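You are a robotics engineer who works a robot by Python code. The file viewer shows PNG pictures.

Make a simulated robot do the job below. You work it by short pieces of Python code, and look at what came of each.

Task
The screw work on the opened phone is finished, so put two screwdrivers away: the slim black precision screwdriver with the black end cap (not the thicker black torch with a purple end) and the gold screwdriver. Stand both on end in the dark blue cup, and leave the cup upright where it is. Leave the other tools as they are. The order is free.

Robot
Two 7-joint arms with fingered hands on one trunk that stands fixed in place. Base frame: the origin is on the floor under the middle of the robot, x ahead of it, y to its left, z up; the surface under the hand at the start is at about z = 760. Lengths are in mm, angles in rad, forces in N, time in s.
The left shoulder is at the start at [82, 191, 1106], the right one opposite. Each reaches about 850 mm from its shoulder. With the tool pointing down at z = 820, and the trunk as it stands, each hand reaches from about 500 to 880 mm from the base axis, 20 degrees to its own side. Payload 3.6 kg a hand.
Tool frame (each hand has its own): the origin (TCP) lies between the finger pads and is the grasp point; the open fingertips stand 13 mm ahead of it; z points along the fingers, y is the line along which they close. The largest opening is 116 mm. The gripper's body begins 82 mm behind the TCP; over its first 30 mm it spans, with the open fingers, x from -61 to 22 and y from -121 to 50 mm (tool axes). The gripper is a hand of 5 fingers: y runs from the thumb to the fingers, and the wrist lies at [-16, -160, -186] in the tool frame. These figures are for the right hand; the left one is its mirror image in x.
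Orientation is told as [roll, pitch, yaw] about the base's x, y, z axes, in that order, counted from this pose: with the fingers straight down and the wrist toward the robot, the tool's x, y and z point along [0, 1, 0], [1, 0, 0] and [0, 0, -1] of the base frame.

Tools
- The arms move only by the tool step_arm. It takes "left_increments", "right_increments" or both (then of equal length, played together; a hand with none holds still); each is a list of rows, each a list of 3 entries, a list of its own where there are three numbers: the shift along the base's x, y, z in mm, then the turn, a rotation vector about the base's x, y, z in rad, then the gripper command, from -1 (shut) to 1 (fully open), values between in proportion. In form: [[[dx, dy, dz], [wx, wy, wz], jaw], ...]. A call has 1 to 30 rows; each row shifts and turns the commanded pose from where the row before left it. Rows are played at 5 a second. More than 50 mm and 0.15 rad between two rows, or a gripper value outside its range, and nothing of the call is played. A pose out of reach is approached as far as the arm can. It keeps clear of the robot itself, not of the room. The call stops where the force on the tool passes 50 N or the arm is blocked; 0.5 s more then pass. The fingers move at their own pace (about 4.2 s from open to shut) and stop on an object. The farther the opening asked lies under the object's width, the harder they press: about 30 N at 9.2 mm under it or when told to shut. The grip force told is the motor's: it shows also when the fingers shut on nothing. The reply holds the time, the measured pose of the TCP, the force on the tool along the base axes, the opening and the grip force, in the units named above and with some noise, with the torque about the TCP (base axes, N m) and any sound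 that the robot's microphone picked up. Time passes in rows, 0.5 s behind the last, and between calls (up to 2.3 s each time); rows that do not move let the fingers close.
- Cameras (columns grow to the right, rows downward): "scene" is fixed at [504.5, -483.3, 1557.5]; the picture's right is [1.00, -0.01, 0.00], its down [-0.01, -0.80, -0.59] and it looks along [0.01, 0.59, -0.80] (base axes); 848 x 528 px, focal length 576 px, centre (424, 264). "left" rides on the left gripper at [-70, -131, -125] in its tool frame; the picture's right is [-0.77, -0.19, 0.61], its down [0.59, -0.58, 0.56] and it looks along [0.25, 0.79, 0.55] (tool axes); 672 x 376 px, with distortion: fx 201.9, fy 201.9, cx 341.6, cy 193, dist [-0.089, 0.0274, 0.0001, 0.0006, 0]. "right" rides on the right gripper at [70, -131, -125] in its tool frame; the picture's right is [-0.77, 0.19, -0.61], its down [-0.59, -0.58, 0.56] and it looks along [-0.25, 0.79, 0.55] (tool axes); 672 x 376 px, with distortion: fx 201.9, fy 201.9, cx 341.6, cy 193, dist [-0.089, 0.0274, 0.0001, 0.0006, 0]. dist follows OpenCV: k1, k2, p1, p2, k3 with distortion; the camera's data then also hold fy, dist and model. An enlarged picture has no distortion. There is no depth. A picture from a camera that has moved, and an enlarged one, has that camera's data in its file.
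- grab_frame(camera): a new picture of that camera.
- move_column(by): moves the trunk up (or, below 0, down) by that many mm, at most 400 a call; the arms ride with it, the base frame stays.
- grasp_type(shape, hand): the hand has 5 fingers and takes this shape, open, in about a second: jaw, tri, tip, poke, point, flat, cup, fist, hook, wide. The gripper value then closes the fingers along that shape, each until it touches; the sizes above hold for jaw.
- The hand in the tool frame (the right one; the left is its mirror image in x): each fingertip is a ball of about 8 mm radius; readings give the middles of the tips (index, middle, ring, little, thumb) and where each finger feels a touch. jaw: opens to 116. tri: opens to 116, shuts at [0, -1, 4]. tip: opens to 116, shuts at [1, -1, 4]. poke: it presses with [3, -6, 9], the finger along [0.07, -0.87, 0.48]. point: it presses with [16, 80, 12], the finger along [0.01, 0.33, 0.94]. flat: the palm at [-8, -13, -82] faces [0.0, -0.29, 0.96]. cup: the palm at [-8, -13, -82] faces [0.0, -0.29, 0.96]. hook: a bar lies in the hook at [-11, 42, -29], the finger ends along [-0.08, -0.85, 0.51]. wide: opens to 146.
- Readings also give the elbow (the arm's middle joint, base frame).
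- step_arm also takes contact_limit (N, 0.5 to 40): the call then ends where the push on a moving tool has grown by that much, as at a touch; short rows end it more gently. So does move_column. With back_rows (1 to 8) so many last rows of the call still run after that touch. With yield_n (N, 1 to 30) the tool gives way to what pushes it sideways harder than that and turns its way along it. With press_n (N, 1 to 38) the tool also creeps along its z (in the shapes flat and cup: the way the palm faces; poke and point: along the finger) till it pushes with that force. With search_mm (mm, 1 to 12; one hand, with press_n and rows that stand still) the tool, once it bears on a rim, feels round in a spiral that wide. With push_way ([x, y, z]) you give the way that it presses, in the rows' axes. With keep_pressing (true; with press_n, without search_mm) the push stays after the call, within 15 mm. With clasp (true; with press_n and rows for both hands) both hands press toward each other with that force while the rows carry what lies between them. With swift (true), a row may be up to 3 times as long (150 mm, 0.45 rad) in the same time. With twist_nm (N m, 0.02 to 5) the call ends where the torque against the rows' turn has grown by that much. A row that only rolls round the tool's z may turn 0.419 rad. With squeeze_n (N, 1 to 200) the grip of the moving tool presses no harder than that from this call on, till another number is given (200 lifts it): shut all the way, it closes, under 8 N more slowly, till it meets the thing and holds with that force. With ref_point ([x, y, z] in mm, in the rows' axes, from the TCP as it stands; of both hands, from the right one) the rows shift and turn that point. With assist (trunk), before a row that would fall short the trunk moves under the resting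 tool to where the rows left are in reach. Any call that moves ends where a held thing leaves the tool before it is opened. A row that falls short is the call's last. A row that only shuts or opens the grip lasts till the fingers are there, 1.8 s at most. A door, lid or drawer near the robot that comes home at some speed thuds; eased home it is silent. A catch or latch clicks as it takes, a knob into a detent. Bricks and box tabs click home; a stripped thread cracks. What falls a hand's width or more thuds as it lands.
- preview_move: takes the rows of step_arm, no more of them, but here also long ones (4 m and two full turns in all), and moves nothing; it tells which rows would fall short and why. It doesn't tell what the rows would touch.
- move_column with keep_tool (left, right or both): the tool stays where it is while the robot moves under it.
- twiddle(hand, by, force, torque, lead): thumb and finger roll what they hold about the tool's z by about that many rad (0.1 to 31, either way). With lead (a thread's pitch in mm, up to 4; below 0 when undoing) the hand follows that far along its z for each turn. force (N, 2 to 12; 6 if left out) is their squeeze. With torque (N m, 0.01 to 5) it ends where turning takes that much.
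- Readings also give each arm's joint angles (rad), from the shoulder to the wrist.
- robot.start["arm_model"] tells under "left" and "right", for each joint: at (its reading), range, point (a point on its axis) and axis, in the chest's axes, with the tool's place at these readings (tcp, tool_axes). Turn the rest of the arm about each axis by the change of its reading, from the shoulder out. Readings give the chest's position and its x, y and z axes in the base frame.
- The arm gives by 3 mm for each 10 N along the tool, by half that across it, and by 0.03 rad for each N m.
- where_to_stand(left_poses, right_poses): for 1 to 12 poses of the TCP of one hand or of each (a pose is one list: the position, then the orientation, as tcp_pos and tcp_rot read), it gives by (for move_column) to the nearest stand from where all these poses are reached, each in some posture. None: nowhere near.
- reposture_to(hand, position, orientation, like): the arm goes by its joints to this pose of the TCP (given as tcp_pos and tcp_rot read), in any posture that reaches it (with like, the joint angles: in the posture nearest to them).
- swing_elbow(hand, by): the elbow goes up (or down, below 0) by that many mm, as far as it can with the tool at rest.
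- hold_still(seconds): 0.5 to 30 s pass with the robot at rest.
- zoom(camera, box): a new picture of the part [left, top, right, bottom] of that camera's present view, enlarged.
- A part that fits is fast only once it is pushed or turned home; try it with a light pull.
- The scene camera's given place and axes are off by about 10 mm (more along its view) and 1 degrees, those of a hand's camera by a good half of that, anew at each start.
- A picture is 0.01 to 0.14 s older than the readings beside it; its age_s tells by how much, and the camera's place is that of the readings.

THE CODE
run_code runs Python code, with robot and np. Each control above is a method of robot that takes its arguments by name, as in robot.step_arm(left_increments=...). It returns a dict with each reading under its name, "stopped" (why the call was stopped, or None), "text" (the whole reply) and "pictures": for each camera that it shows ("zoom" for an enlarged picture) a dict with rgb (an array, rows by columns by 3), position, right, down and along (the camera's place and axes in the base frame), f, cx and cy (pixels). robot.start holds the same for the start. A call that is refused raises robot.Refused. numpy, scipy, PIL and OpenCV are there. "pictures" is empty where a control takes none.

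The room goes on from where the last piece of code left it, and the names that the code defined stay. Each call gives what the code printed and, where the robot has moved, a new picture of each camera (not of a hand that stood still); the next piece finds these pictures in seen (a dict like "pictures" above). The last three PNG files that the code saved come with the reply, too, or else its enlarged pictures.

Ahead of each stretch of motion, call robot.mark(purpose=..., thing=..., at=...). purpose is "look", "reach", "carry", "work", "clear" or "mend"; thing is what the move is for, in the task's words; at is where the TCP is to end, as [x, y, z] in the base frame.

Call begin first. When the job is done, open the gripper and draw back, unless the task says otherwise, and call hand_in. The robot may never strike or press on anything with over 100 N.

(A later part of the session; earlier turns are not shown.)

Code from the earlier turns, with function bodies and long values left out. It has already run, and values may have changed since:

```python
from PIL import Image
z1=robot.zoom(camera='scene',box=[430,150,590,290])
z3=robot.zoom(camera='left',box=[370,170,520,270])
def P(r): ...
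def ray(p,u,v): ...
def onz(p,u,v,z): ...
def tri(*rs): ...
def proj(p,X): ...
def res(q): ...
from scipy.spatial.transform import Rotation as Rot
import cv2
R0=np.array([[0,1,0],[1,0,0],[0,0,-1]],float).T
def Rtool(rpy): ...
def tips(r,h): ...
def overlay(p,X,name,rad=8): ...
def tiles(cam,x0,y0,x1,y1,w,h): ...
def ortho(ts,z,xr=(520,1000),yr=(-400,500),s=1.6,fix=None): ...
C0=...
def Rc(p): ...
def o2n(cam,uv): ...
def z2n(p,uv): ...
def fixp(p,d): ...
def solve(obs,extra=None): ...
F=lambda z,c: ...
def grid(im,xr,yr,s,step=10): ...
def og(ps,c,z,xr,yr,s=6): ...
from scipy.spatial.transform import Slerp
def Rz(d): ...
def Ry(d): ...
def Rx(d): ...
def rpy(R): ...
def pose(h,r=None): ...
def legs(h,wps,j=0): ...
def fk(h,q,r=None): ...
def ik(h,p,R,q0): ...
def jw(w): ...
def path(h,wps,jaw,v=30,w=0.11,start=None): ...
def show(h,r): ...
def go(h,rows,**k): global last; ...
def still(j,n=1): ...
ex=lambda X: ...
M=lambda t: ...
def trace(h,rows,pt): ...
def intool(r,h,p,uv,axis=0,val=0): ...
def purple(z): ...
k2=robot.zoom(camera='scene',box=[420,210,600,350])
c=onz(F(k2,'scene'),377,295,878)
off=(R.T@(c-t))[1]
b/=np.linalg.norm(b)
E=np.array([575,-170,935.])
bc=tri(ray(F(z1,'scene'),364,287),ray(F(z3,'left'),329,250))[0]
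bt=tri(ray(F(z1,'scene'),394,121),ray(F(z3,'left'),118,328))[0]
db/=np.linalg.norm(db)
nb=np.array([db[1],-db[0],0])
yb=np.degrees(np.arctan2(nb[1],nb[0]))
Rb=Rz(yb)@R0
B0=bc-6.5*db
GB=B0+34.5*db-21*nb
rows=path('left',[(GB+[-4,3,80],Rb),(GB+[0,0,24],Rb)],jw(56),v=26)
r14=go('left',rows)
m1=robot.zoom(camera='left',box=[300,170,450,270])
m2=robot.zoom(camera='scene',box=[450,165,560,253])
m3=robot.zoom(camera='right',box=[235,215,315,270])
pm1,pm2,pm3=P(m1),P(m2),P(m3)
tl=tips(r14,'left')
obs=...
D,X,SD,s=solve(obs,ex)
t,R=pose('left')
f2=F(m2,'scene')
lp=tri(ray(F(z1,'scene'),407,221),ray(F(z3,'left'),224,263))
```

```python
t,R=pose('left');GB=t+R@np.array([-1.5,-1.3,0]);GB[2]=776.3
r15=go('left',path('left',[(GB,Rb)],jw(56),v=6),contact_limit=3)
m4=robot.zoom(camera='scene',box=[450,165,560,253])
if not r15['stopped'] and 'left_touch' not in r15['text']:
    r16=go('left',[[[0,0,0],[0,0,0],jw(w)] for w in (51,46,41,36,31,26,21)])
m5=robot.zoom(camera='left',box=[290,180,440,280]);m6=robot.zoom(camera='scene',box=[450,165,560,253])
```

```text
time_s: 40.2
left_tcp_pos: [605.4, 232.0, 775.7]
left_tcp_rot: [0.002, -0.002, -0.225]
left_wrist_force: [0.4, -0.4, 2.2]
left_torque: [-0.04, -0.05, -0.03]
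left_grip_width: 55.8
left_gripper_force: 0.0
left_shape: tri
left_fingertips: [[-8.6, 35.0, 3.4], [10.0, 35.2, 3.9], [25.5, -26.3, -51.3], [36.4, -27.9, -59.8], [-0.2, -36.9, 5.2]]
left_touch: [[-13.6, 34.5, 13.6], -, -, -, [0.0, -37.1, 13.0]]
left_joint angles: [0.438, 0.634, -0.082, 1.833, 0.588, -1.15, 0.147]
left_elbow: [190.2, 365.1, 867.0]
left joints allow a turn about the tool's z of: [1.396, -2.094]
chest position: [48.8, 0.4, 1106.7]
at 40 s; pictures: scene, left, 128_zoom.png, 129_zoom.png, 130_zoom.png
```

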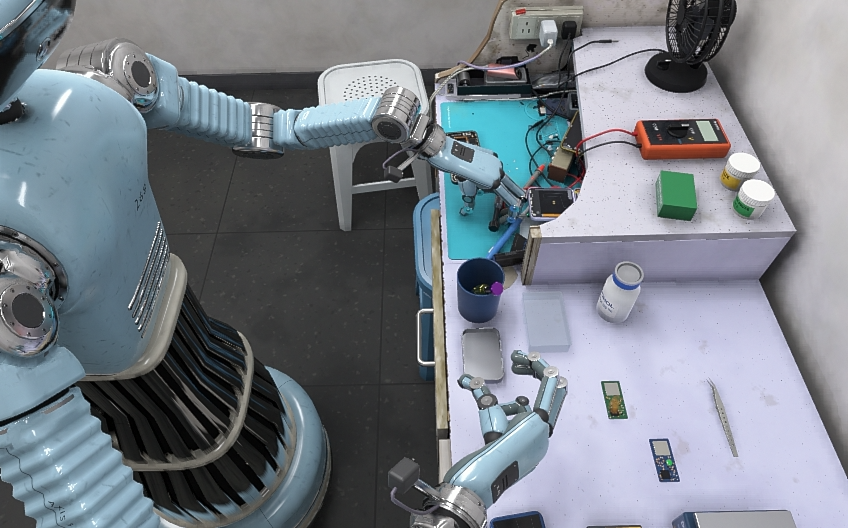

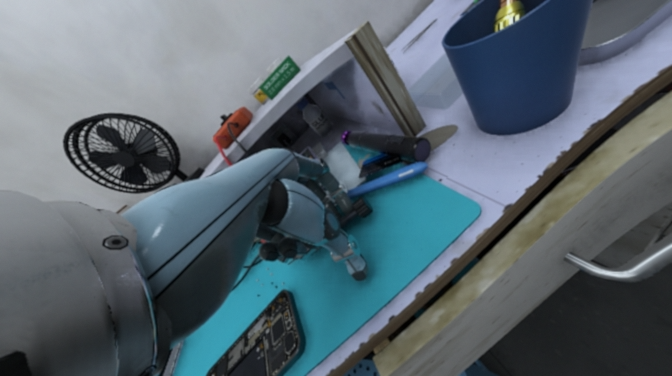

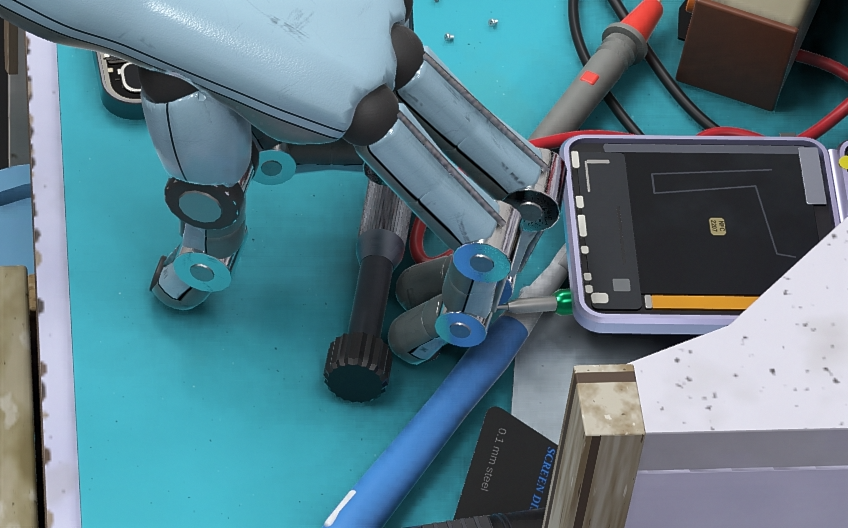

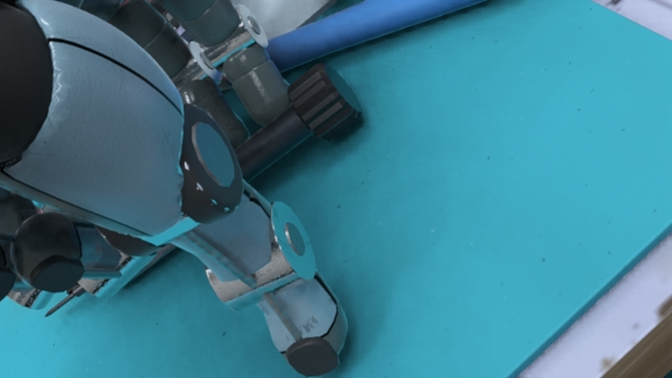

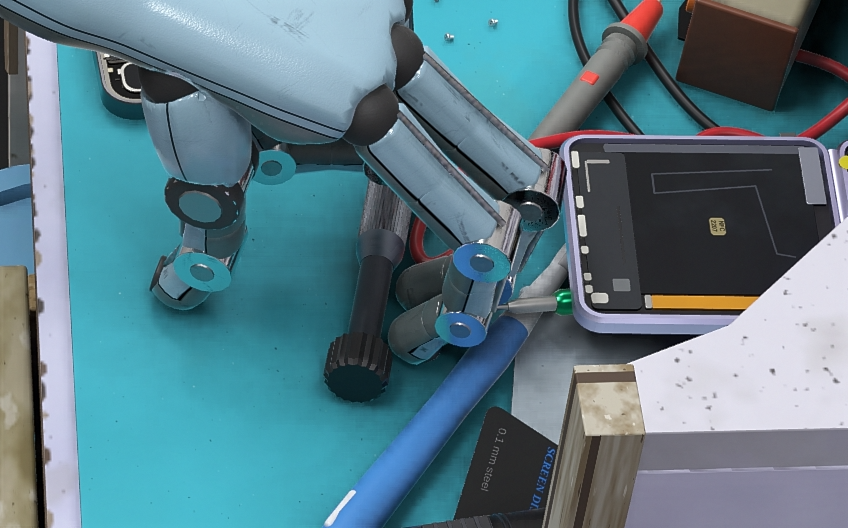

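```python
ws=(52,48,44,40,36,32,28,24,20)
r16=go('left',[[[0,0,0.8 if i==0 else 0],[0,0,0],jw(w)] for i,w in enumerate(ws)],squeeze_n=9)
m5=robot.zoom(camera='left',box=[270,185,420,285]);m6=robot.zoom(camera='scene',box=[450,165,560,253]);m7=robot.zoom(camera='right',box=[235,215,315,270])
```

```text
time_s: 43.2
left_tcp_pos: [605.8, 231.8, 776.0]
left_tcp_rot: [0.002, 0.0, -0.225]
left_wrist_force: [0.3, 0.0, 0.6]
left_mean force: [-0.04, -0.14, 0.76]
left_torque: [0.01, -0.06, -0.01]
left_grip_width: 16.8
left_gripper_force: 0.1
left_shape: tri
left_fingertips: [[-8.7, 17.9, 4.1], [10.6, 18.4, 4.7], [25.5, -27.0, -53.2], [37.1, -28.4, -63.3], [-0.5, -16.9, 3.8]]
left_touch: [[-13.0, 15.7, 13.3], -, -, -, -]
left_joint angles: [0.442, 0.634, -0.082, 1.831, 0.588, -1.154, 0.148]
left_elbow: [193.4, 360.9, 870.8]
left joints allow a turn about the tool's z of: [1.396, -2.094]
chest position: [49.0, 0.4, 1106.6]
at 43 s; pictures: scene, left, 133_zoom.png, 134_zoom.png, 135_zoom.png
```

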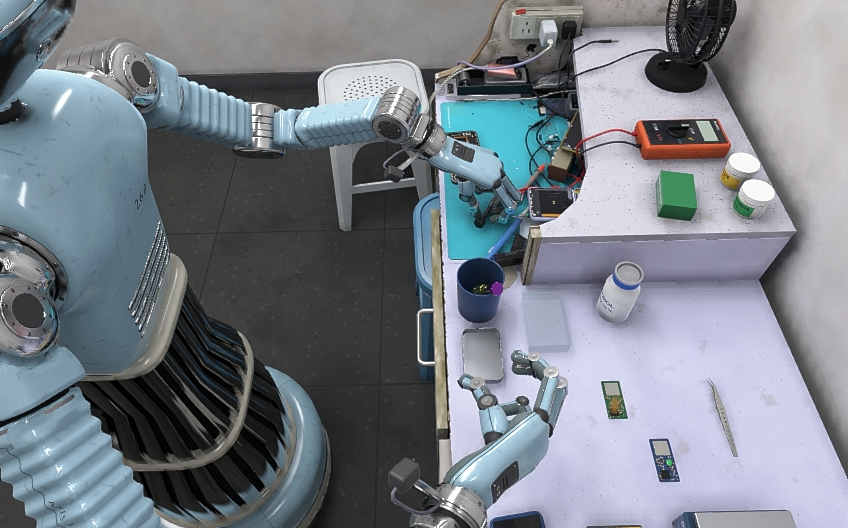

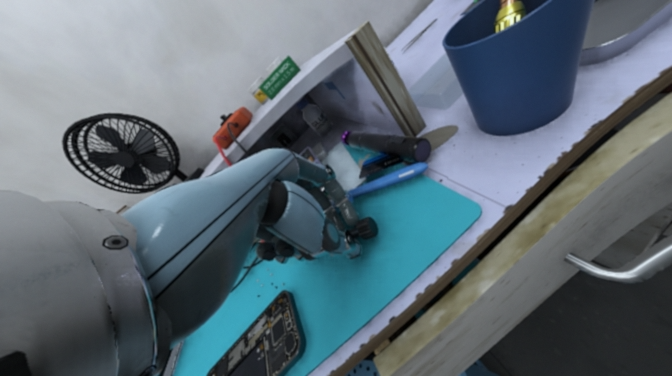

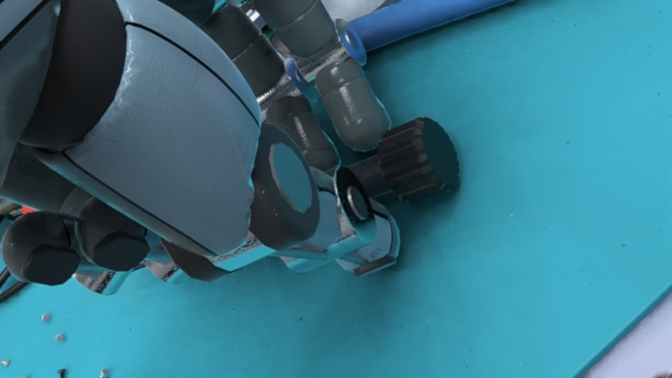

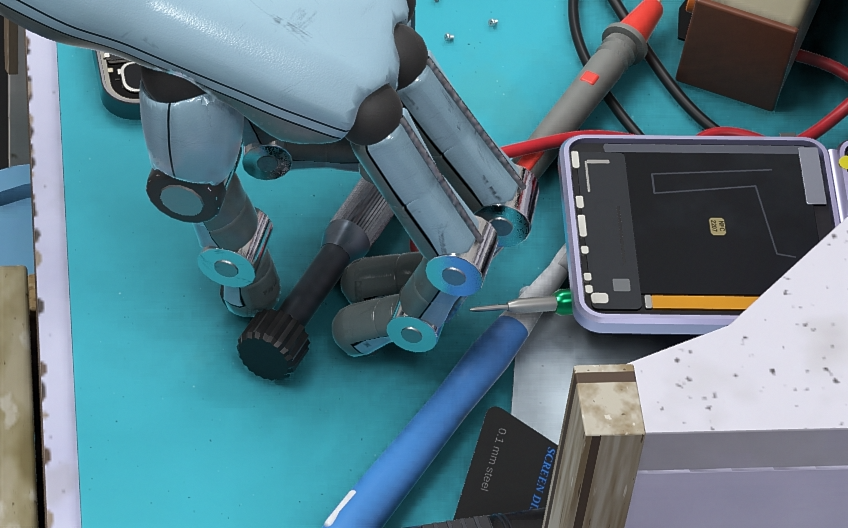

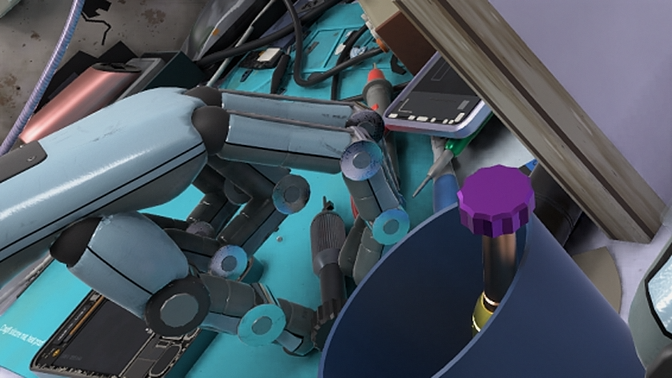

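```python
f6=F(m6,'scene');f5=F(m5,'left');f7=F(m7,'right')
c1=onz(f6,273,345,771.8);c2=onz(f5,419,159,771.8);n1=onz(f6,338,250,770.7);t1=onz(f7,325,197,768)
print(c1,c2,n1,t1,tri(ray(f6,273,345),ray(f5,419,159)))
cb=(c1+c2)/2;db=t1-cb;db[2]=0;print(np.linalg.norm(db));db/=np.linalg.norm(db);nb=np.array([db[1],-db[0],0]);yb=np.degrees(np.arctan2(nb[1],nb[0]));B0=cb-6.5*db
d2=n1-c1;print(yb,np.degrees(np.arctan2(-d2[0],d2[1])))
for n,q in (('tcp',pose('left')[0]),('green',X['grtip']),('neck end',n1),('loop',lp[0]),('loop2',np.array([643,255,768])),('loop3',np.array([648,270,773])),('pen',np.array([650,195,767]))): print(n,round((q-B0)@db,1),round((q-B0)@nb,1))
xr,yr=(570,680),(180,330)
Image.fromarray(og([P(m6)],'scene',771.5,xr,yr)).save('a.png')
```

```text
[596.348 211.726 771.8  ] [596.473 211.117 771.8  ] [619.583 250.945 770.7  ] [659.253 311.86  768.   ] (array([596.2  , 211.165, 772.251]), [np.float64(0.15515566504648093), np.float64(0.1551556650465522)])
118.47736753504387
-32.03340095671569 -30.644455293386816
tcp 28.8 -2.8
green 44.6 46.7
neck end 52.3 -1.3
loop 65.0 23.7
loop2 68.2 16.4
loop3 83.5 12.7
pen 21.0 54.1
at 43 s; pictures: a.png
```

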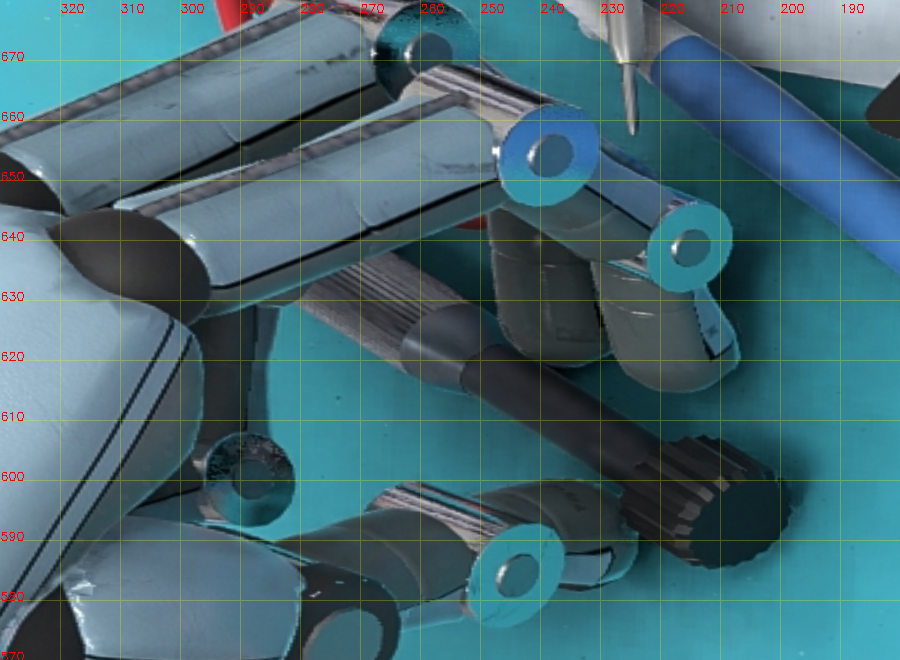

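```python
Rb2=Rz(-31)@R0;GB2=B0+39.5*db-0.3*nb;GB2[2]=776.2
robot.mark(purpose='reach',thing='slim black precision screwdriver',at=GB2.tolist())
rows=path('left',[(GB2,Rb2)],jw(20),v=5,w=.07)
print(robot.preview_move(left_increments=rows)['text'])
r17=go('left',rows+still(-1,2),squeeze_n=9)
n5=robot.zoom(camera='left',box=[270,185,420,285]);n6=robot.zoom(camera='scene',box=[450,165,560,253]);n7=robot.zoom(camera='right',box=[235,215,315,270])
```

```text
every row is in reach
left fingertips at the last pose, as now bent (base frame): [[625.0, 222.0, 772.0], [634.0, 239.0, 772.0], [604.0, 275.0, 830.0], [608.0, 286.0, 839.0], [599.0, 248.0, 773.0]]
time_s: 46.4
left_tcp_pos: [613.8, 238.7, 776.1]
left_tcp_rot: [-0.006, 0.004, -0.535]
left_wrist_force: [-0.5, 0.5, -1.1]
left_mean force: [-0.38, 0.0, 0.12]
left_torque: [0.0, -0.02, -0.01]
left_grip_width: 4.6
left_gripper_force: 9.2
left_shape: tri
left_fingertips: [[-9.0, 12.3, 5.2], [9.1, 12.5, 5.0], [26.5, -27.3, -59.7], [37.0, -28.8, -67.8], [-0.6, -10.0, 3.2]]
left_touch: [[-9.3, 5.9, 4.5], [9.5, 6.4, 4.6], -, -, [0.4, -4.3, 4.3]]
left_joint angles: [0.504, 0.749, -0.089, 1.632, 1.025, -1.068, -0.295]
left_elbow: [208.5, 386.4, 895.6]
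left joints allow a turn about the tool's z of: [0.873, -2.443]
chest position: [49.0, 0.5, 1106.6]
at 46 s; pictures: scene, left, 139_zoom.png, 140_zoom.png, 141_zoom.png
```

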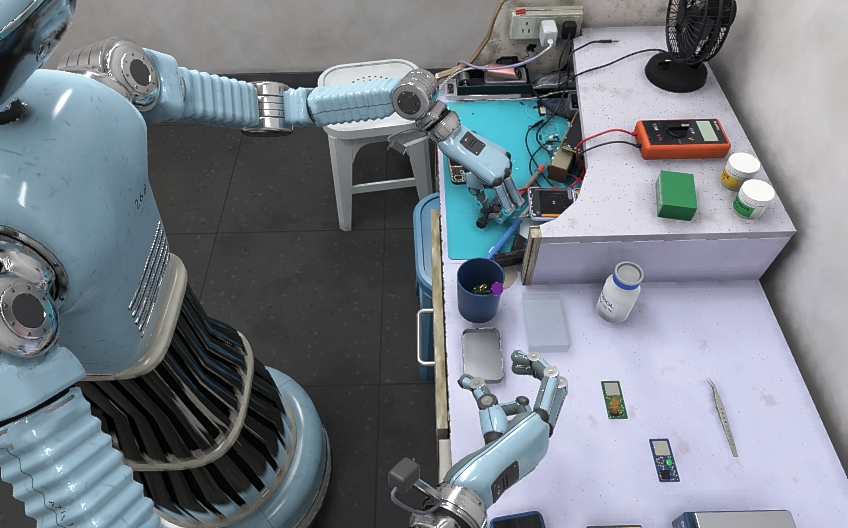

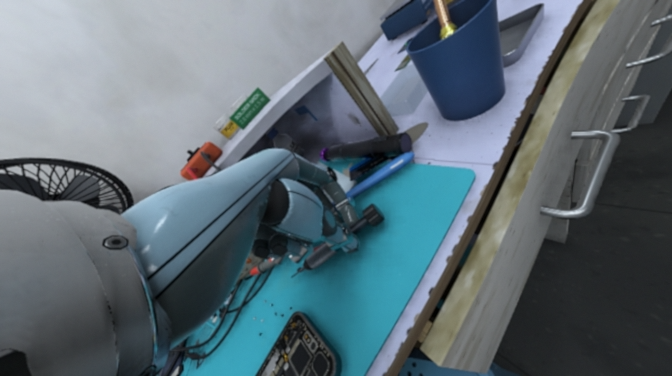

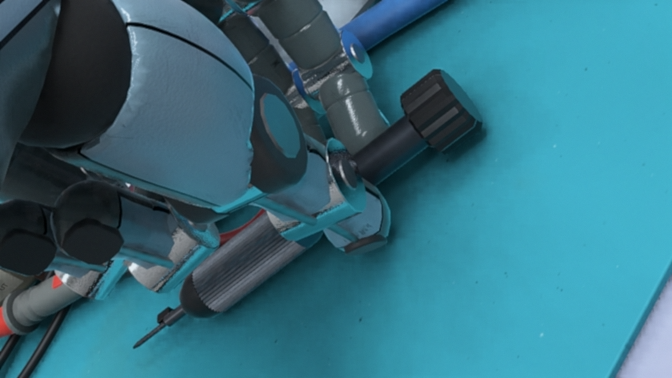

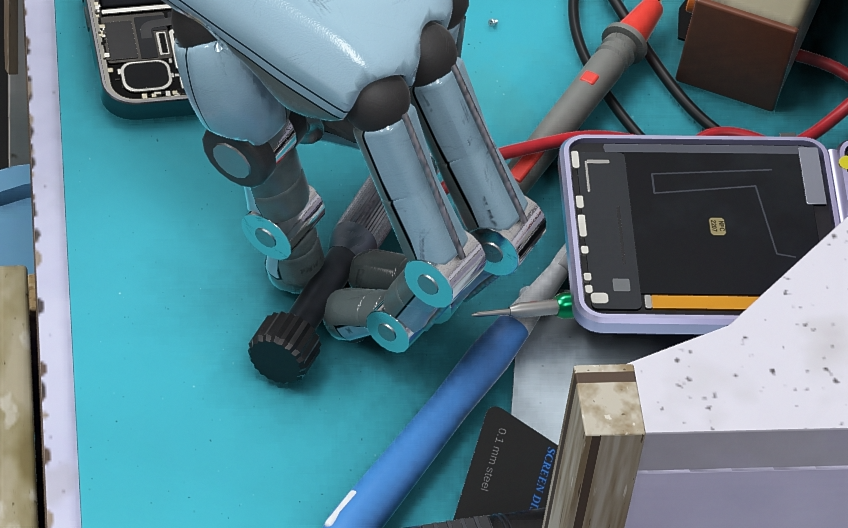

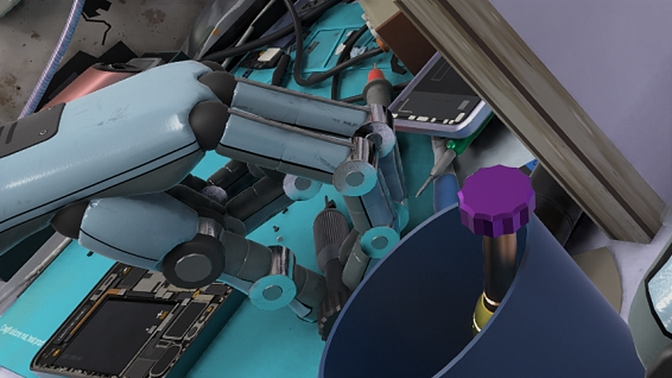

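```python
robot.mark(purpose='carry',thing='slim black precision screwdriver',at=[590,57,868])
p,R=pose('left')
r18=go('left',path('left',[(p+[-9,0,20],R)],-1,v=10))
n8=robot.zoom(camera='left',box=[270,185,420,285])
last=r19=robot.hold_still(seconds=1.5);show('left',r19)
n9=robot.zoom(camera='left',box=[270,185,420,285])
def dark(z,box=(385,40,510,175)):
    a=P(z)['rgb'][box[1]:box[3],box[0]:box[2]].astype(int);m=(a.max(-1)<75).astype(np.uint8)
    n,l,st,c=cv2.connectedComponentsWithStats(cv2.morphologyEx(m,cv2.MORPH_CLOSE,np.ones((7,7))));i=1+st[1:,4].argmax();return c[i]+box[:2],st[i,4]
print([dark(z) for z in (n5,n8,n9)])
```

```text
time_s: 47.7
left_tcp_pos: [605.3, 239.2, 796.5]
left_tcp_rot: [-0.006, 0.002, -0.543]
left_wrist_force: [0.3, -0.6, -0.6]
left_torque: [0.0, 0.02, 0.01]
left_grip_width: 4.7
left_gripper_force: 8.8
left_shape: tri
left_fingertips: [[-9.0, 12.3, 5.2], [9.1, 12.5, 5.0], [25.8, -25.5, -64.8], [38.0, -26.8, -72.1], [-0.6, -10.0, 3.2]]
left_touch: [[-8.5, 6.0, 4.0], [10.1, 5.2, 4.0], -, -, [-0.5, -3.1, 3.9]]
left_joint angles: [0.496, 0.778, -0.068, 1.695, 1.042, -1.108, -0.262]
left_elbow: [205.9, 396.4, 902.3]
left joints allow a turn about the tool's z of: [1.047, -2.443]
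chest position: [49.0, 0.5, 1106.6]
time_s: 49.2
left_tcp_pos: [605.3, 239.1, 796.6]
left_tcp_rot: [-0.006, 0.002, -0.543]
left_wrist_force: [-0.4, -0.4, -0.1]
left_mean force: [-0.05, -0.07, -0.52]
left_torque: [0.0, -0.01, 0.0]
left_grip_width: 4.8
left_gripper_force: 9.2
left_shape: tri
left_fingertips: [[-9.0, 12.3, 5.2], [9.1, 12.5, 5.0], [25.8, -25.5, -64.8], [38.0, -26.8, -72.1], [-0.6, -10.0, 3.2]]
left_touch: [[-9.0, 6.5, 4.6], [10.1, 5.3, 4.4], -, -, [0.0, -3.3, 4.5]]
left_joint angles: [0.496, 0.778, -0.068, 1.693, 1.044, -1.108, -0.262]
left_elbow: [205.9, 396.4, 902.3]
chest position: [49.0, 0.5, 1106.6]
[(array([429.031, 128.557]), np.int32(6605)), (array([426.848, 121.497]), np.int32(5367)), (array([427.062, 121.262]), np.int32(5279))]
at 49 s; pictures: scene, left, 144_zoom.png, 146_zoom.png
```

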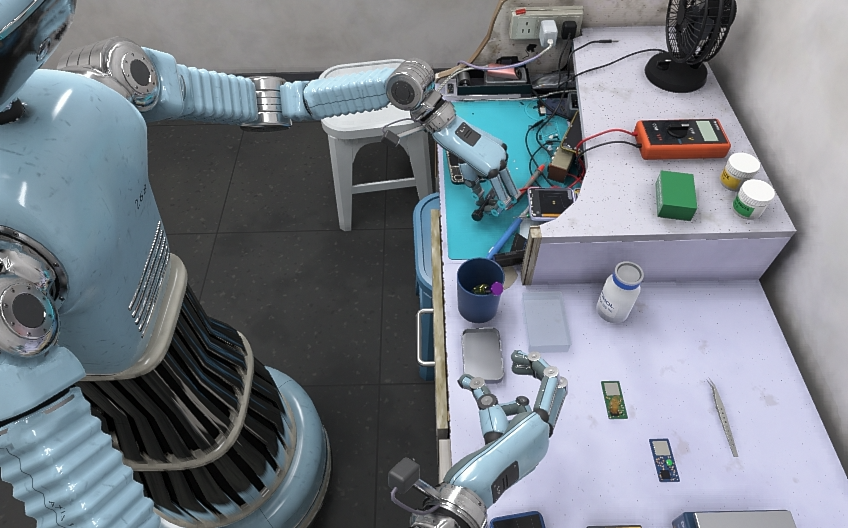

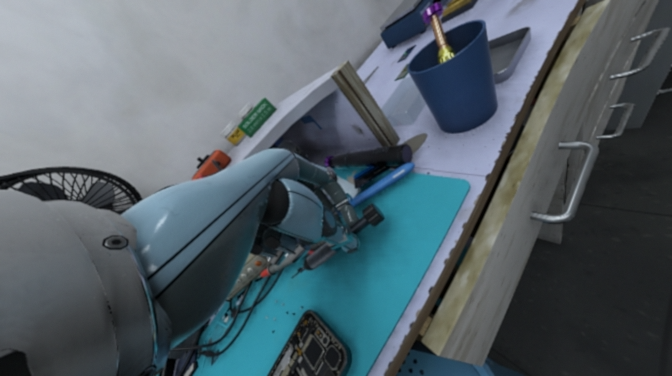

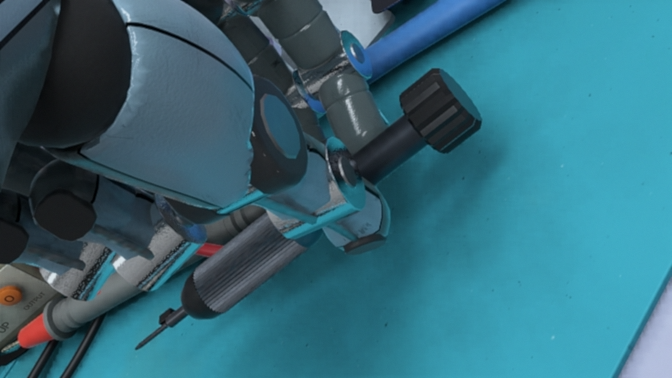

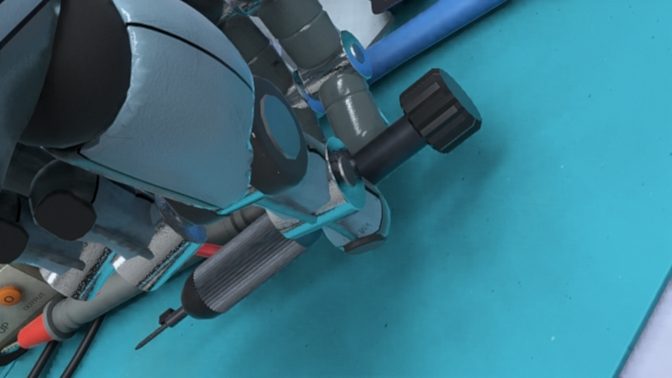

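```python
f9=F(n9,'left');tipT=intool(r19,'left',f9,(136,349),1,1.2);print('tip',tipT,'cap',intool(r19,'left',f9,(441,111),1,1.2))
shelf=np.array([onz(F(z1,'scene'),*uv,888) for uv in ((543,330),(504,330),(499,291),(536,284),(598,261),(668,195),(690,150),(716,60))]);print(shelf[:,:2].round().tolist())
edge=np.vstack([np.linspace(a,b,20) for a,b in zip(shelf[:-1],shelf[1:])]);edge=np.vstack([edge,edge-[0,0,18]]+[np.linspace(shelf[0],shelf[1],6)-[0,0,k] for k in range(0,120,5)])
handL=np.array([[x,y,z] for x in (-20,0,20) for y,z in ((42,-5),(65,-41),(50,-85),(25,-115))]+[[x,y,z] for x in (35,55) for y,z in ((25,-35),(35,-80),(0,-110))],float)
def clear(rows): return min(np.linalg.norm(trace('left',rows,q)[:,None]-edge[None],axis=2).min() for q in np.vstack([handL,tipT]))
Rpb=Rz(4)@Rx(-90)@R0
axb=np.array([584.5,55.5,0]);HB=axb-4.4*Rpb[:,2]-1.2*Rpb[:,1];HB[2]=946;print(HB)
p,R=pose('left');sl=Slerp([0,1],Rot.from_matrix([R,Rpb]))
rows=path('left',[([596,228,862],M(.3)),([588,140,940],M(.78)),(HB,Rpb)],-1,v=22,w=.085)
print(len(rows),robot.preview_move(left_increments=rows)['text'],clear(rows))
tt=trace('left',rows,tipT);print(tt.round().tolist())
near=np.hypot(tt[:,0]-580,tt[:,1]-40)<60;assert tt[near,2].min()>855 and clear(rows)>20 and tt[:,2].min()>787
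r20=go('left',rows)
q1=robot.zoom(camera='left',box=[270,185,420,285]);q2=robot.zoom(camera='left',box=[200,220,380,350]);q3=robot.zoom(camera='scene',box=[420,190,600,330]);q4=robot.zoom(camera='right',box=[230,180,350,300])
```

```text
tip [87.893  1.2   10.836] cap [-31.906   1.2     3.604]
[[674.0, 79.0], [658.0, 79.0], [658.0, 100.0], [674.0, 103.0], [701.0, 115.0], [737.0, 151.0], [751.0, 177.0], [772.0, 232.0]]
[582.996  59.806 946.   ]
22 every row is in reach
left fingertips at the last pose, as now bent (base frame): [[595.0, 56.0, 955.0], [595.0, 56.0, 937.0], [553.0, 123.0, 920.0], [550.0, 130.0, 908.0], [573.0, 56.0, 946.0]] 40.63710090219394
[[650.0, 314.0, 787.0], [648.0, 313.0, 790.0], [644.0, 311.0, 796.0], [640.0, 309.0, 800.0], [636.0, 305.0, 805.0], [632.0, 300.0, 809.0], [629.0, 294.0, 813.0], [625.0, 287.0, 817.0], [622.0, 278.0, 822.0], [618.0, 267.0, 827.0], [615.0, 254.0, 833.0], [612.0, 239.0, 838.0], [609.0, 223.0, 843.0], [605.0, 206.0, 848.0], [602.0, 188.0, 851.0], [599.0, 170.0, 853.0], [596.0, 151.0, 854.0], [593.0, 128.0, 855.0], [590.0, 103.0, 856.0], [588.0, 77.0, 857.0], [586.0, 58.0, 858.0], [585.0, 49.0, 858.0]]
time_s: 54.1
left_tcp_pos: [582.3, 59.0, 945.2]
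left_tcp_rot: [-1.571, 0.005, 0.074]
left_wrist_force: [-0.3, 0.9, -0.5]
left_torque: [0.01, 0.02, 0.02]
left_grip_width: 4.6
left_gripper_force: 9.0
left_shape: tri
left_fingertips: [[-9.0, 12.3, 5.2], [10.8, 12.5, 4.7], [25.8, -25.5, -64.8], [38.0, -26.8, -72.1], [1.0, -10.0, 3.8]]
left_touch: [[-10.2, 5.2, 4.3], [11.5, 5.9, 3.9], -, -, [1.2, -3.8, 4.0]]
left_joint angles: [0.305, 0.208, 0.087, 1.979, 1.107, -0.77, 0.855]
left_elbow: [146.7, 251.1, 805.1]
left joints allow a turn about the tool's z of: [0.175, -2.269]
chest position: [49.1, 0.4, 1106.6]
at 54 s; pictures: scene, left, 151_zoom.png, 152_zoom.png, 153_zoom.png
```

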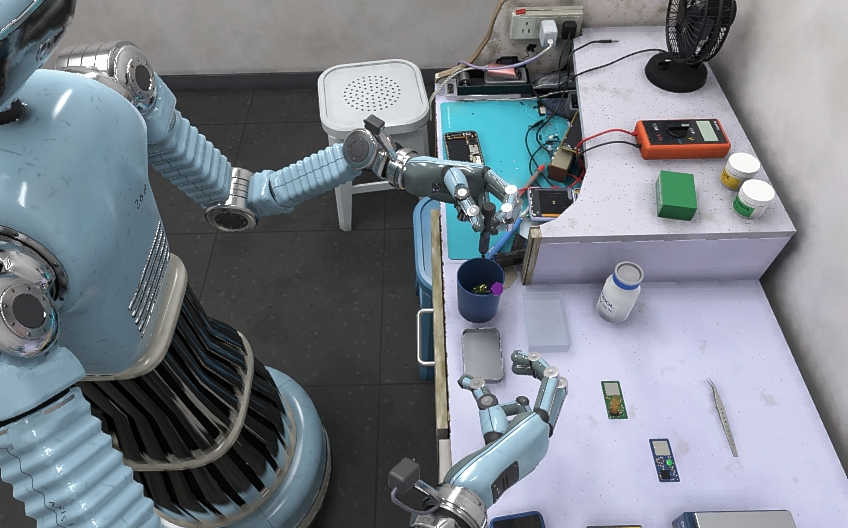

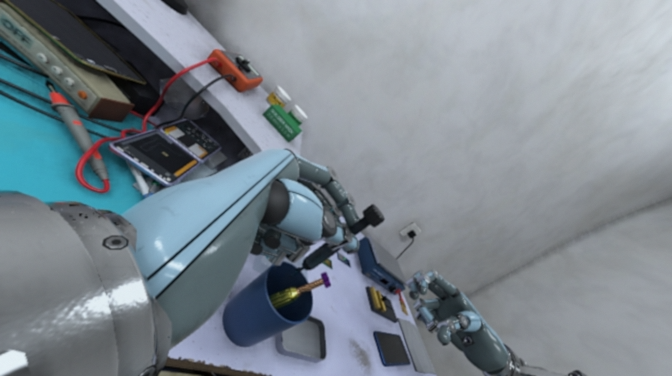

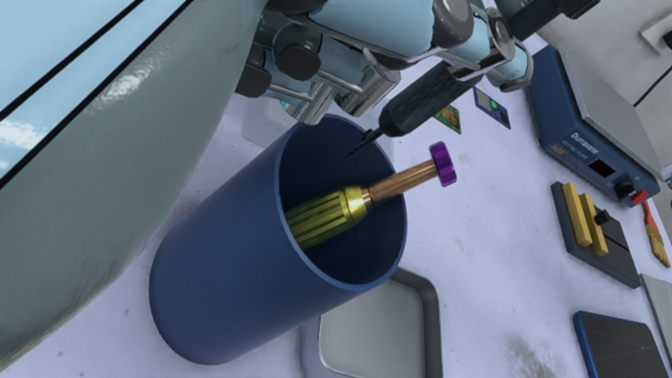

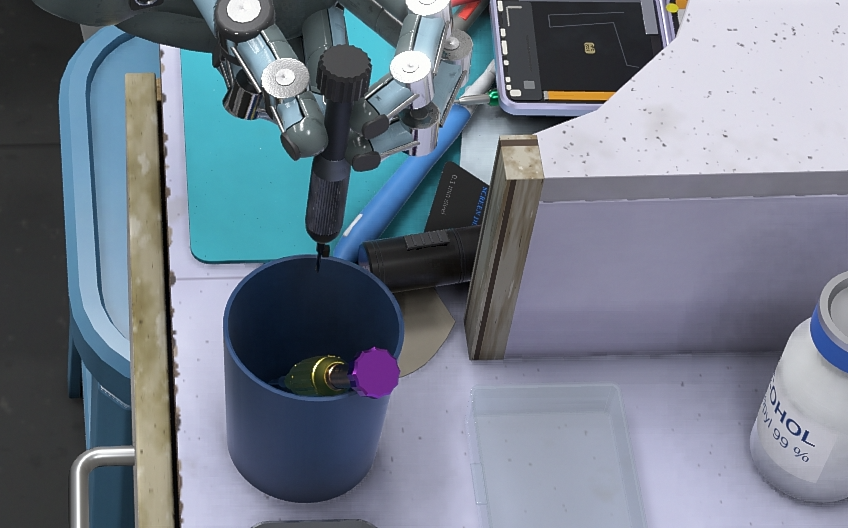

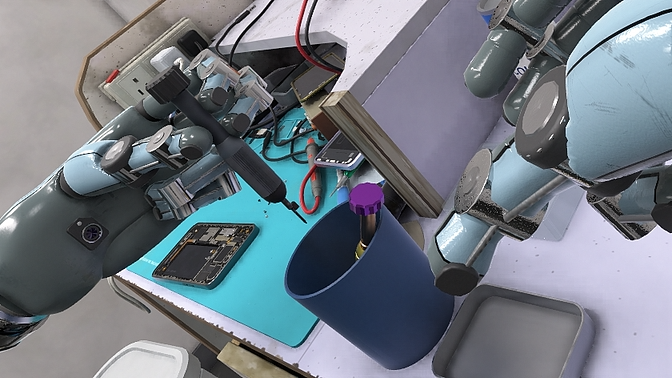

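```python
fq2,fq3,fq4=F(q2,'left'),F(q3,'scene'),F(q4,'right')
bt=tri(ray(fq2,345,157),ray(fq3,318,270),ray(fq4,305,222));bcap=tri(ray(fq3,344,73),ray(fq4,168,86),ray(F(q1,'left'),441,111))
gc=tri(ray(fq2,443,164),ray(fq3,375,373),ray(fq4,367,198));gn=tri(ray(fq2,364,197),ray(fq3,331,375),ray(fq4,364,247))
print(bt,bcap,gc,gn,sep='\n')
dgo=gn[0]-gc[0];dgo/=np.linalg.norm(dgo);print('gold tip',gc[0]+127*dgo,'lean',np.degrees(np.arccos(-dgo[2])))
t,R=pose('left');print('tool',R.T@(bt[0]-t),R.T@(bcap[0]-t))
print(dark(q1))
```

```text
(array([582.281,  55.379, 861.102]), [np.float64(0.9450073096815725), np.float64(0.3049087350077493), np.float64(0.7407385078109925)])
(array([584.612,  57.674, 978.006]), [np.float64(0.2718893399407242), np.float64(0.5351888813298308), np.float64(0.6899632078802825)])
(array([600.143,   0.107, 866.781]), [np.float64(0.9671722938230295), np.float64(0.37644911648743123), np.float64(0.9140534462362158)])
(array([587.522,  21.775, 836.048]), [np.float64(1.4393055566594473), np.float64(1.1416644245270842), np.float64(0.4119937485784809)])
gold tip [559.731  69.483 768.38 ] lean 39.21197901761604
tool [84.1    0.134  3.593] [-32.817   2.043   1.5  ]
(array([427.437, 124.123]), np.int32(5256))
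at 54 s; pictures: none, as the robot has not moved
```

```python
Rib=Rz(5)@Rx(-94)@R0;IB=np.array([585.5,59.0,867.5])
rows=path('left',[(IB,Rib)],-1,v=8,w=.03)
print(len(rows),robot.preview_move(left_increments=rows)['text'],clear(rows))
robot.mark(purpose='carry',thing='slim black precision screwdriver',at=IB.tolist())
r21=go('left',rows,contact_limit=2.5)
q5=robot.zoom(camera='left',box=[220,180,420,330]);q6=robot.zoom(camera='scene',box=[430,205,580,330])
```

```text
12 every row is in reach
left fingertips at the last pose, as now bent (base frame): [[598.0, 57.0, 877.0], [598.0, 56.0, 858.0], [555.0, 121.0, 837.0], [553.0, 127.0, 825.0], [576.0, 56.0, 867.0]] 13.192981461656432
time_s: 57.9
left_tcp_pos: [586.4, 61.3, 867.3]
left_tcp_rot: [-1.638, 0.001, 0.088]
left_wrist_force: [-0.1, 0.5, -0.4]
left_torque: [0.0, -0.02, 0.0]
left_grip_width: 4.6
left_gripper_force: 8.4
left_shape: tri
left_fingertips: [[-9.0, 12.3, 5.2], [10.8, 12.5, 4.7], [25.8, -25.5, -64.8], [38.0, -26.8, -72.1], [1.0, -10.0, 3.8]]
left_touch: [[-10.0, 5.2, 4.1], [10.4, 6.4, 4.1], -, -, [0.9, -4.2, 4.1]]
left_joint angles: [0.234, 0.209, 0.003, 1.744, 1.496, -0.569, 0.415]
left_elbow: [124.8, 252.4, 801.4]
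left joints allow a turn about the tool's z of: [0.0, 0.0]
chest position: [49.1, 0.3, 1106.4]
at 58 s; pictures: scene, left, 157_zoom.png, 158_zoom.png
```

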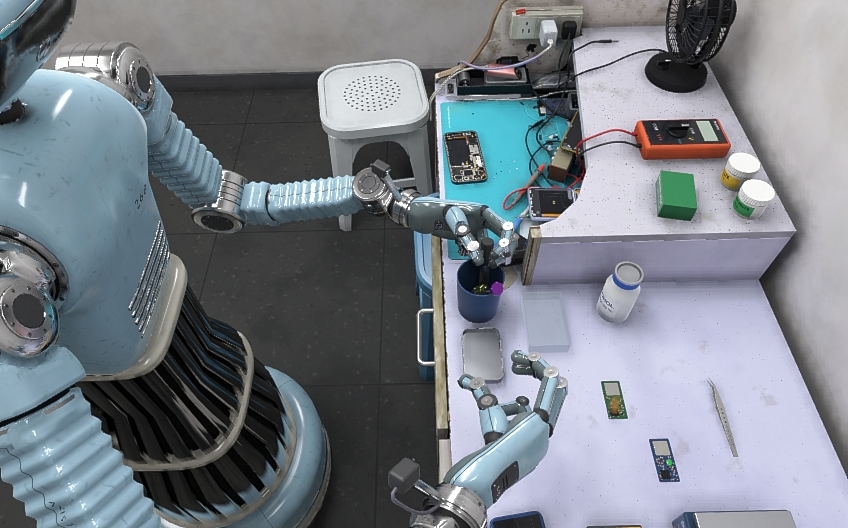

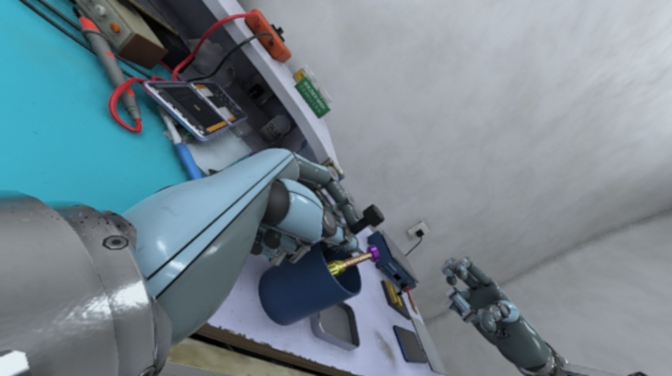

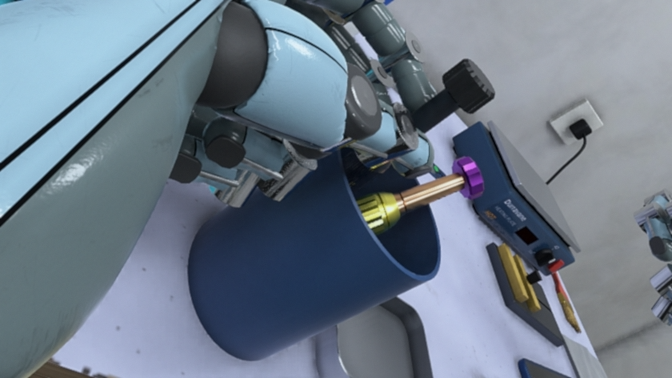

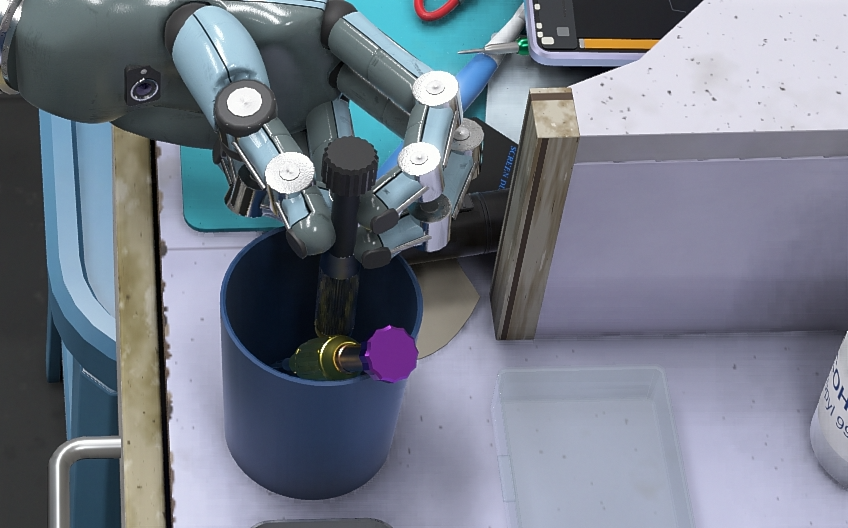

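```python
robot.mark(purpose='clear',thing='slim black precision screwdriver',at=IB.tolist())
r22=go('left',still(jw(40),2))
q7=robot.zoom(camera='left',box=[220,180,420,330]);q8=robot.zoom(camera='scene',box=[430,205,580,330]);q9=robot.zoom(camera='right',box=[240,205,340,300])
```

```text
time_s: 59.6
left_tcp_pos: [586.0, 61.1, 867.8]
left_tcp_rot: [-1.638, 0.001, 0.088]
left_wrist_force: [0.4, 0.3, -0.5]
left_mean force: [-0.26, 0.0, -0.02]
left_torque: [0.01, 0.02, -0.01]
left_grip_width: 40.4
left_gripper_force: 0.1
left_shape: tri
left_fingertips: [[-10.4, 27.4, 4.5], [11.1, 27.8, 4.8], [26.6, -26.1, -51.0], [37.3, -29.0, -61.2], [0.8, -29.8, 4.3]]
left_joint angles: [0.232, 0.209, 0.003, 1.747, 1.492, -0.569, 0.419]
left_elbow: [124.8, 252.4, 801.4]
left joints allow a turn about the tool's z of: [0.0, 0.0]
chest position: [49.0, 0.4, 1106.4]
at 60 s; pictures: scene, left, 161_zoom.png, 162_zoom.png, 163_zoom.png
```

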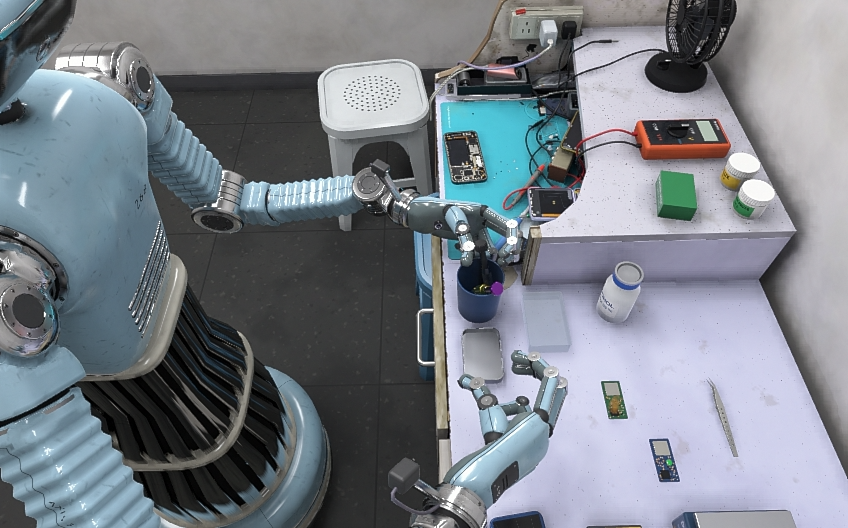

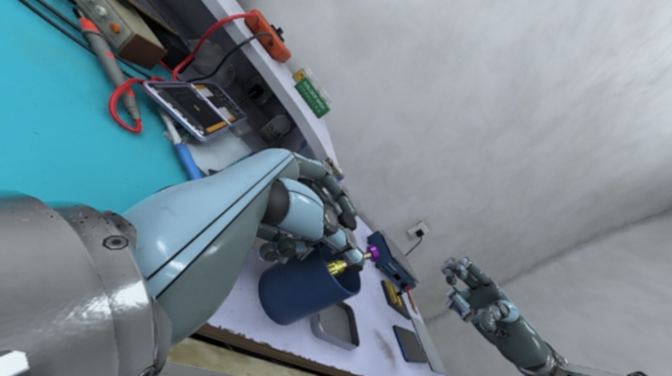

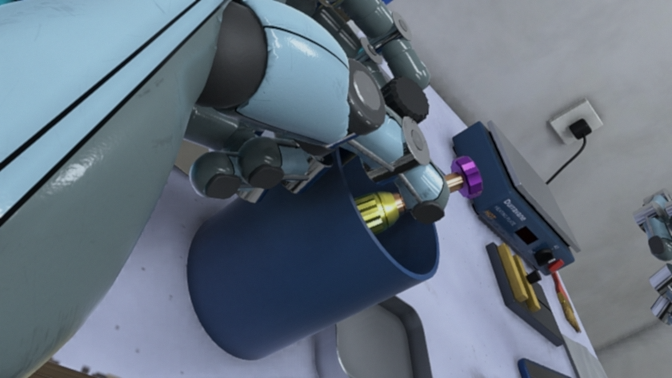

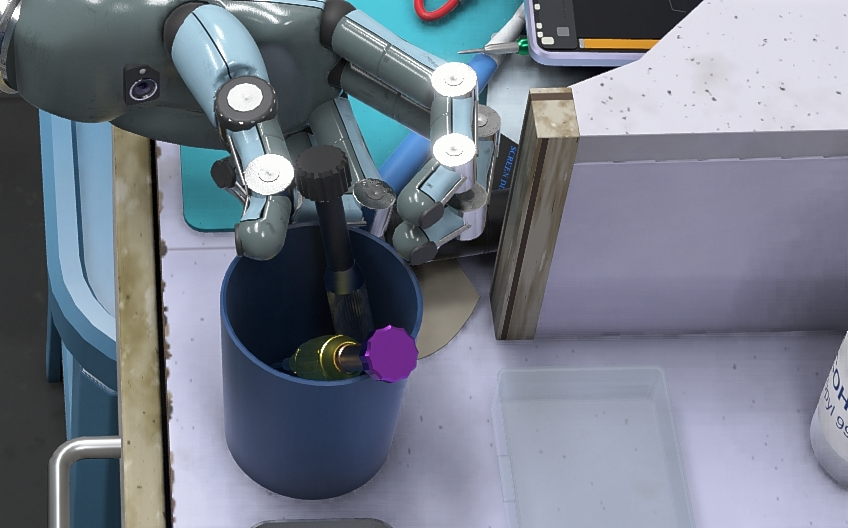

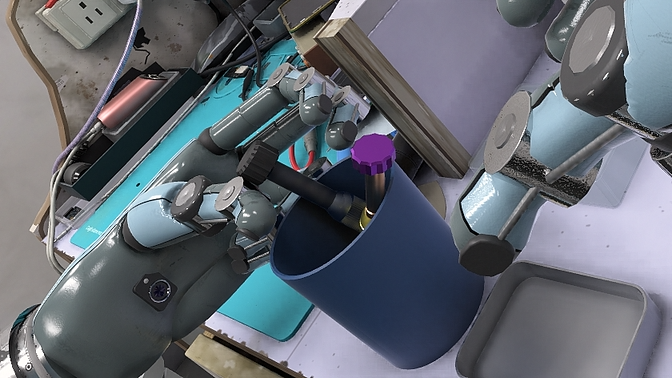

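```python
t,R=pose('left')
c=tri(ray(F(q8,'scene'),323,173),ray(F(q9,'right'),258,163),ray(F(q7,'left'),405,100));ct=R.T@(c[0]-t);print(c,ct)
off=ct[1]+1;assert abs(off)<12
b=-R[:,2].copy();b[2]=0;b/=np.linalg.norm(b)
E=np.array([565,235,950.])
rows=path('left',[(t+b*10+off*R[:,1]+[0,0,3],R),(t+b*55+off*R[:,1]+[0,0,22],R),(E,Rz(-8)@Rx(-70)@R0)],lambda u:jw(46+34*max(0,u-.35)/.65),v=14,w=.07)
pv=robot.preview_move(left_increments=rows)['text'];print(len(rows),pv,clear(rows))
assert pv.startswith('every row')
robot.mark(purpose='clear',thing='slim black precision screwdriver',at=E.tolist())
r23=go('left',rows)
e1=robot.zoom(camera='scene',box=[425,225,555,335]);e2=robot.zoom(camera='right',box=[250,220,340,305]);e3=robot.zoom(camera='scene',box=[430,110,660,400])
```

```text
(array([581.662,  72.777, 877.343]), [np.float64(0.679120777877977), np.float64(0.7022024245342939), np.float64(0.27571316177500066)]) [-10.324  -3.304 -11.345]
16 every row is in reach
left fingertips at the last pose, as now bent (base frame): [[591.0, 222.0, 958.0], [592.0, 228.0, 939.0], [547.0, 294.0, 943.0], [546.0, 307.0, 936.0], [535.0, 234.0, 949.0]] 17.832195540064735
time_s: 63.2
left_tcp_pos: [565.9, 235.8, 951.3]
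left_tcp_rot: [-1.227, -0.007, -0.143]
left_wrist_force: [0.5, 0.1, 0.3]
left_torque: [-0.01, -0.02, 0.01]
left_grip_width: 81.8
left_gripper_force: 0.0
left_shape: tri
left_fingertips: [[-9.5, 46.8, 4.5], [8.7, 46.7, 4.8], [26.6, -26.1, -51.0], [37.3, -29.0, -61.2], [0.2, -49.4, 5.4]]
left_joint angles: [0.351, 0.778, 0.272, 1.677, 1.763, -1.075, 0.403]
left_elbow: [165.1, 409.3, 895.3]
left joints allow a turn about the tool's z of: [1.222, -1.92]
chest position: [49.0, 0.6, 1106.4]
at 63 s; pictures: scene, left, 167_zoom.png, 168_zoom.png, 169_zoom.png
```

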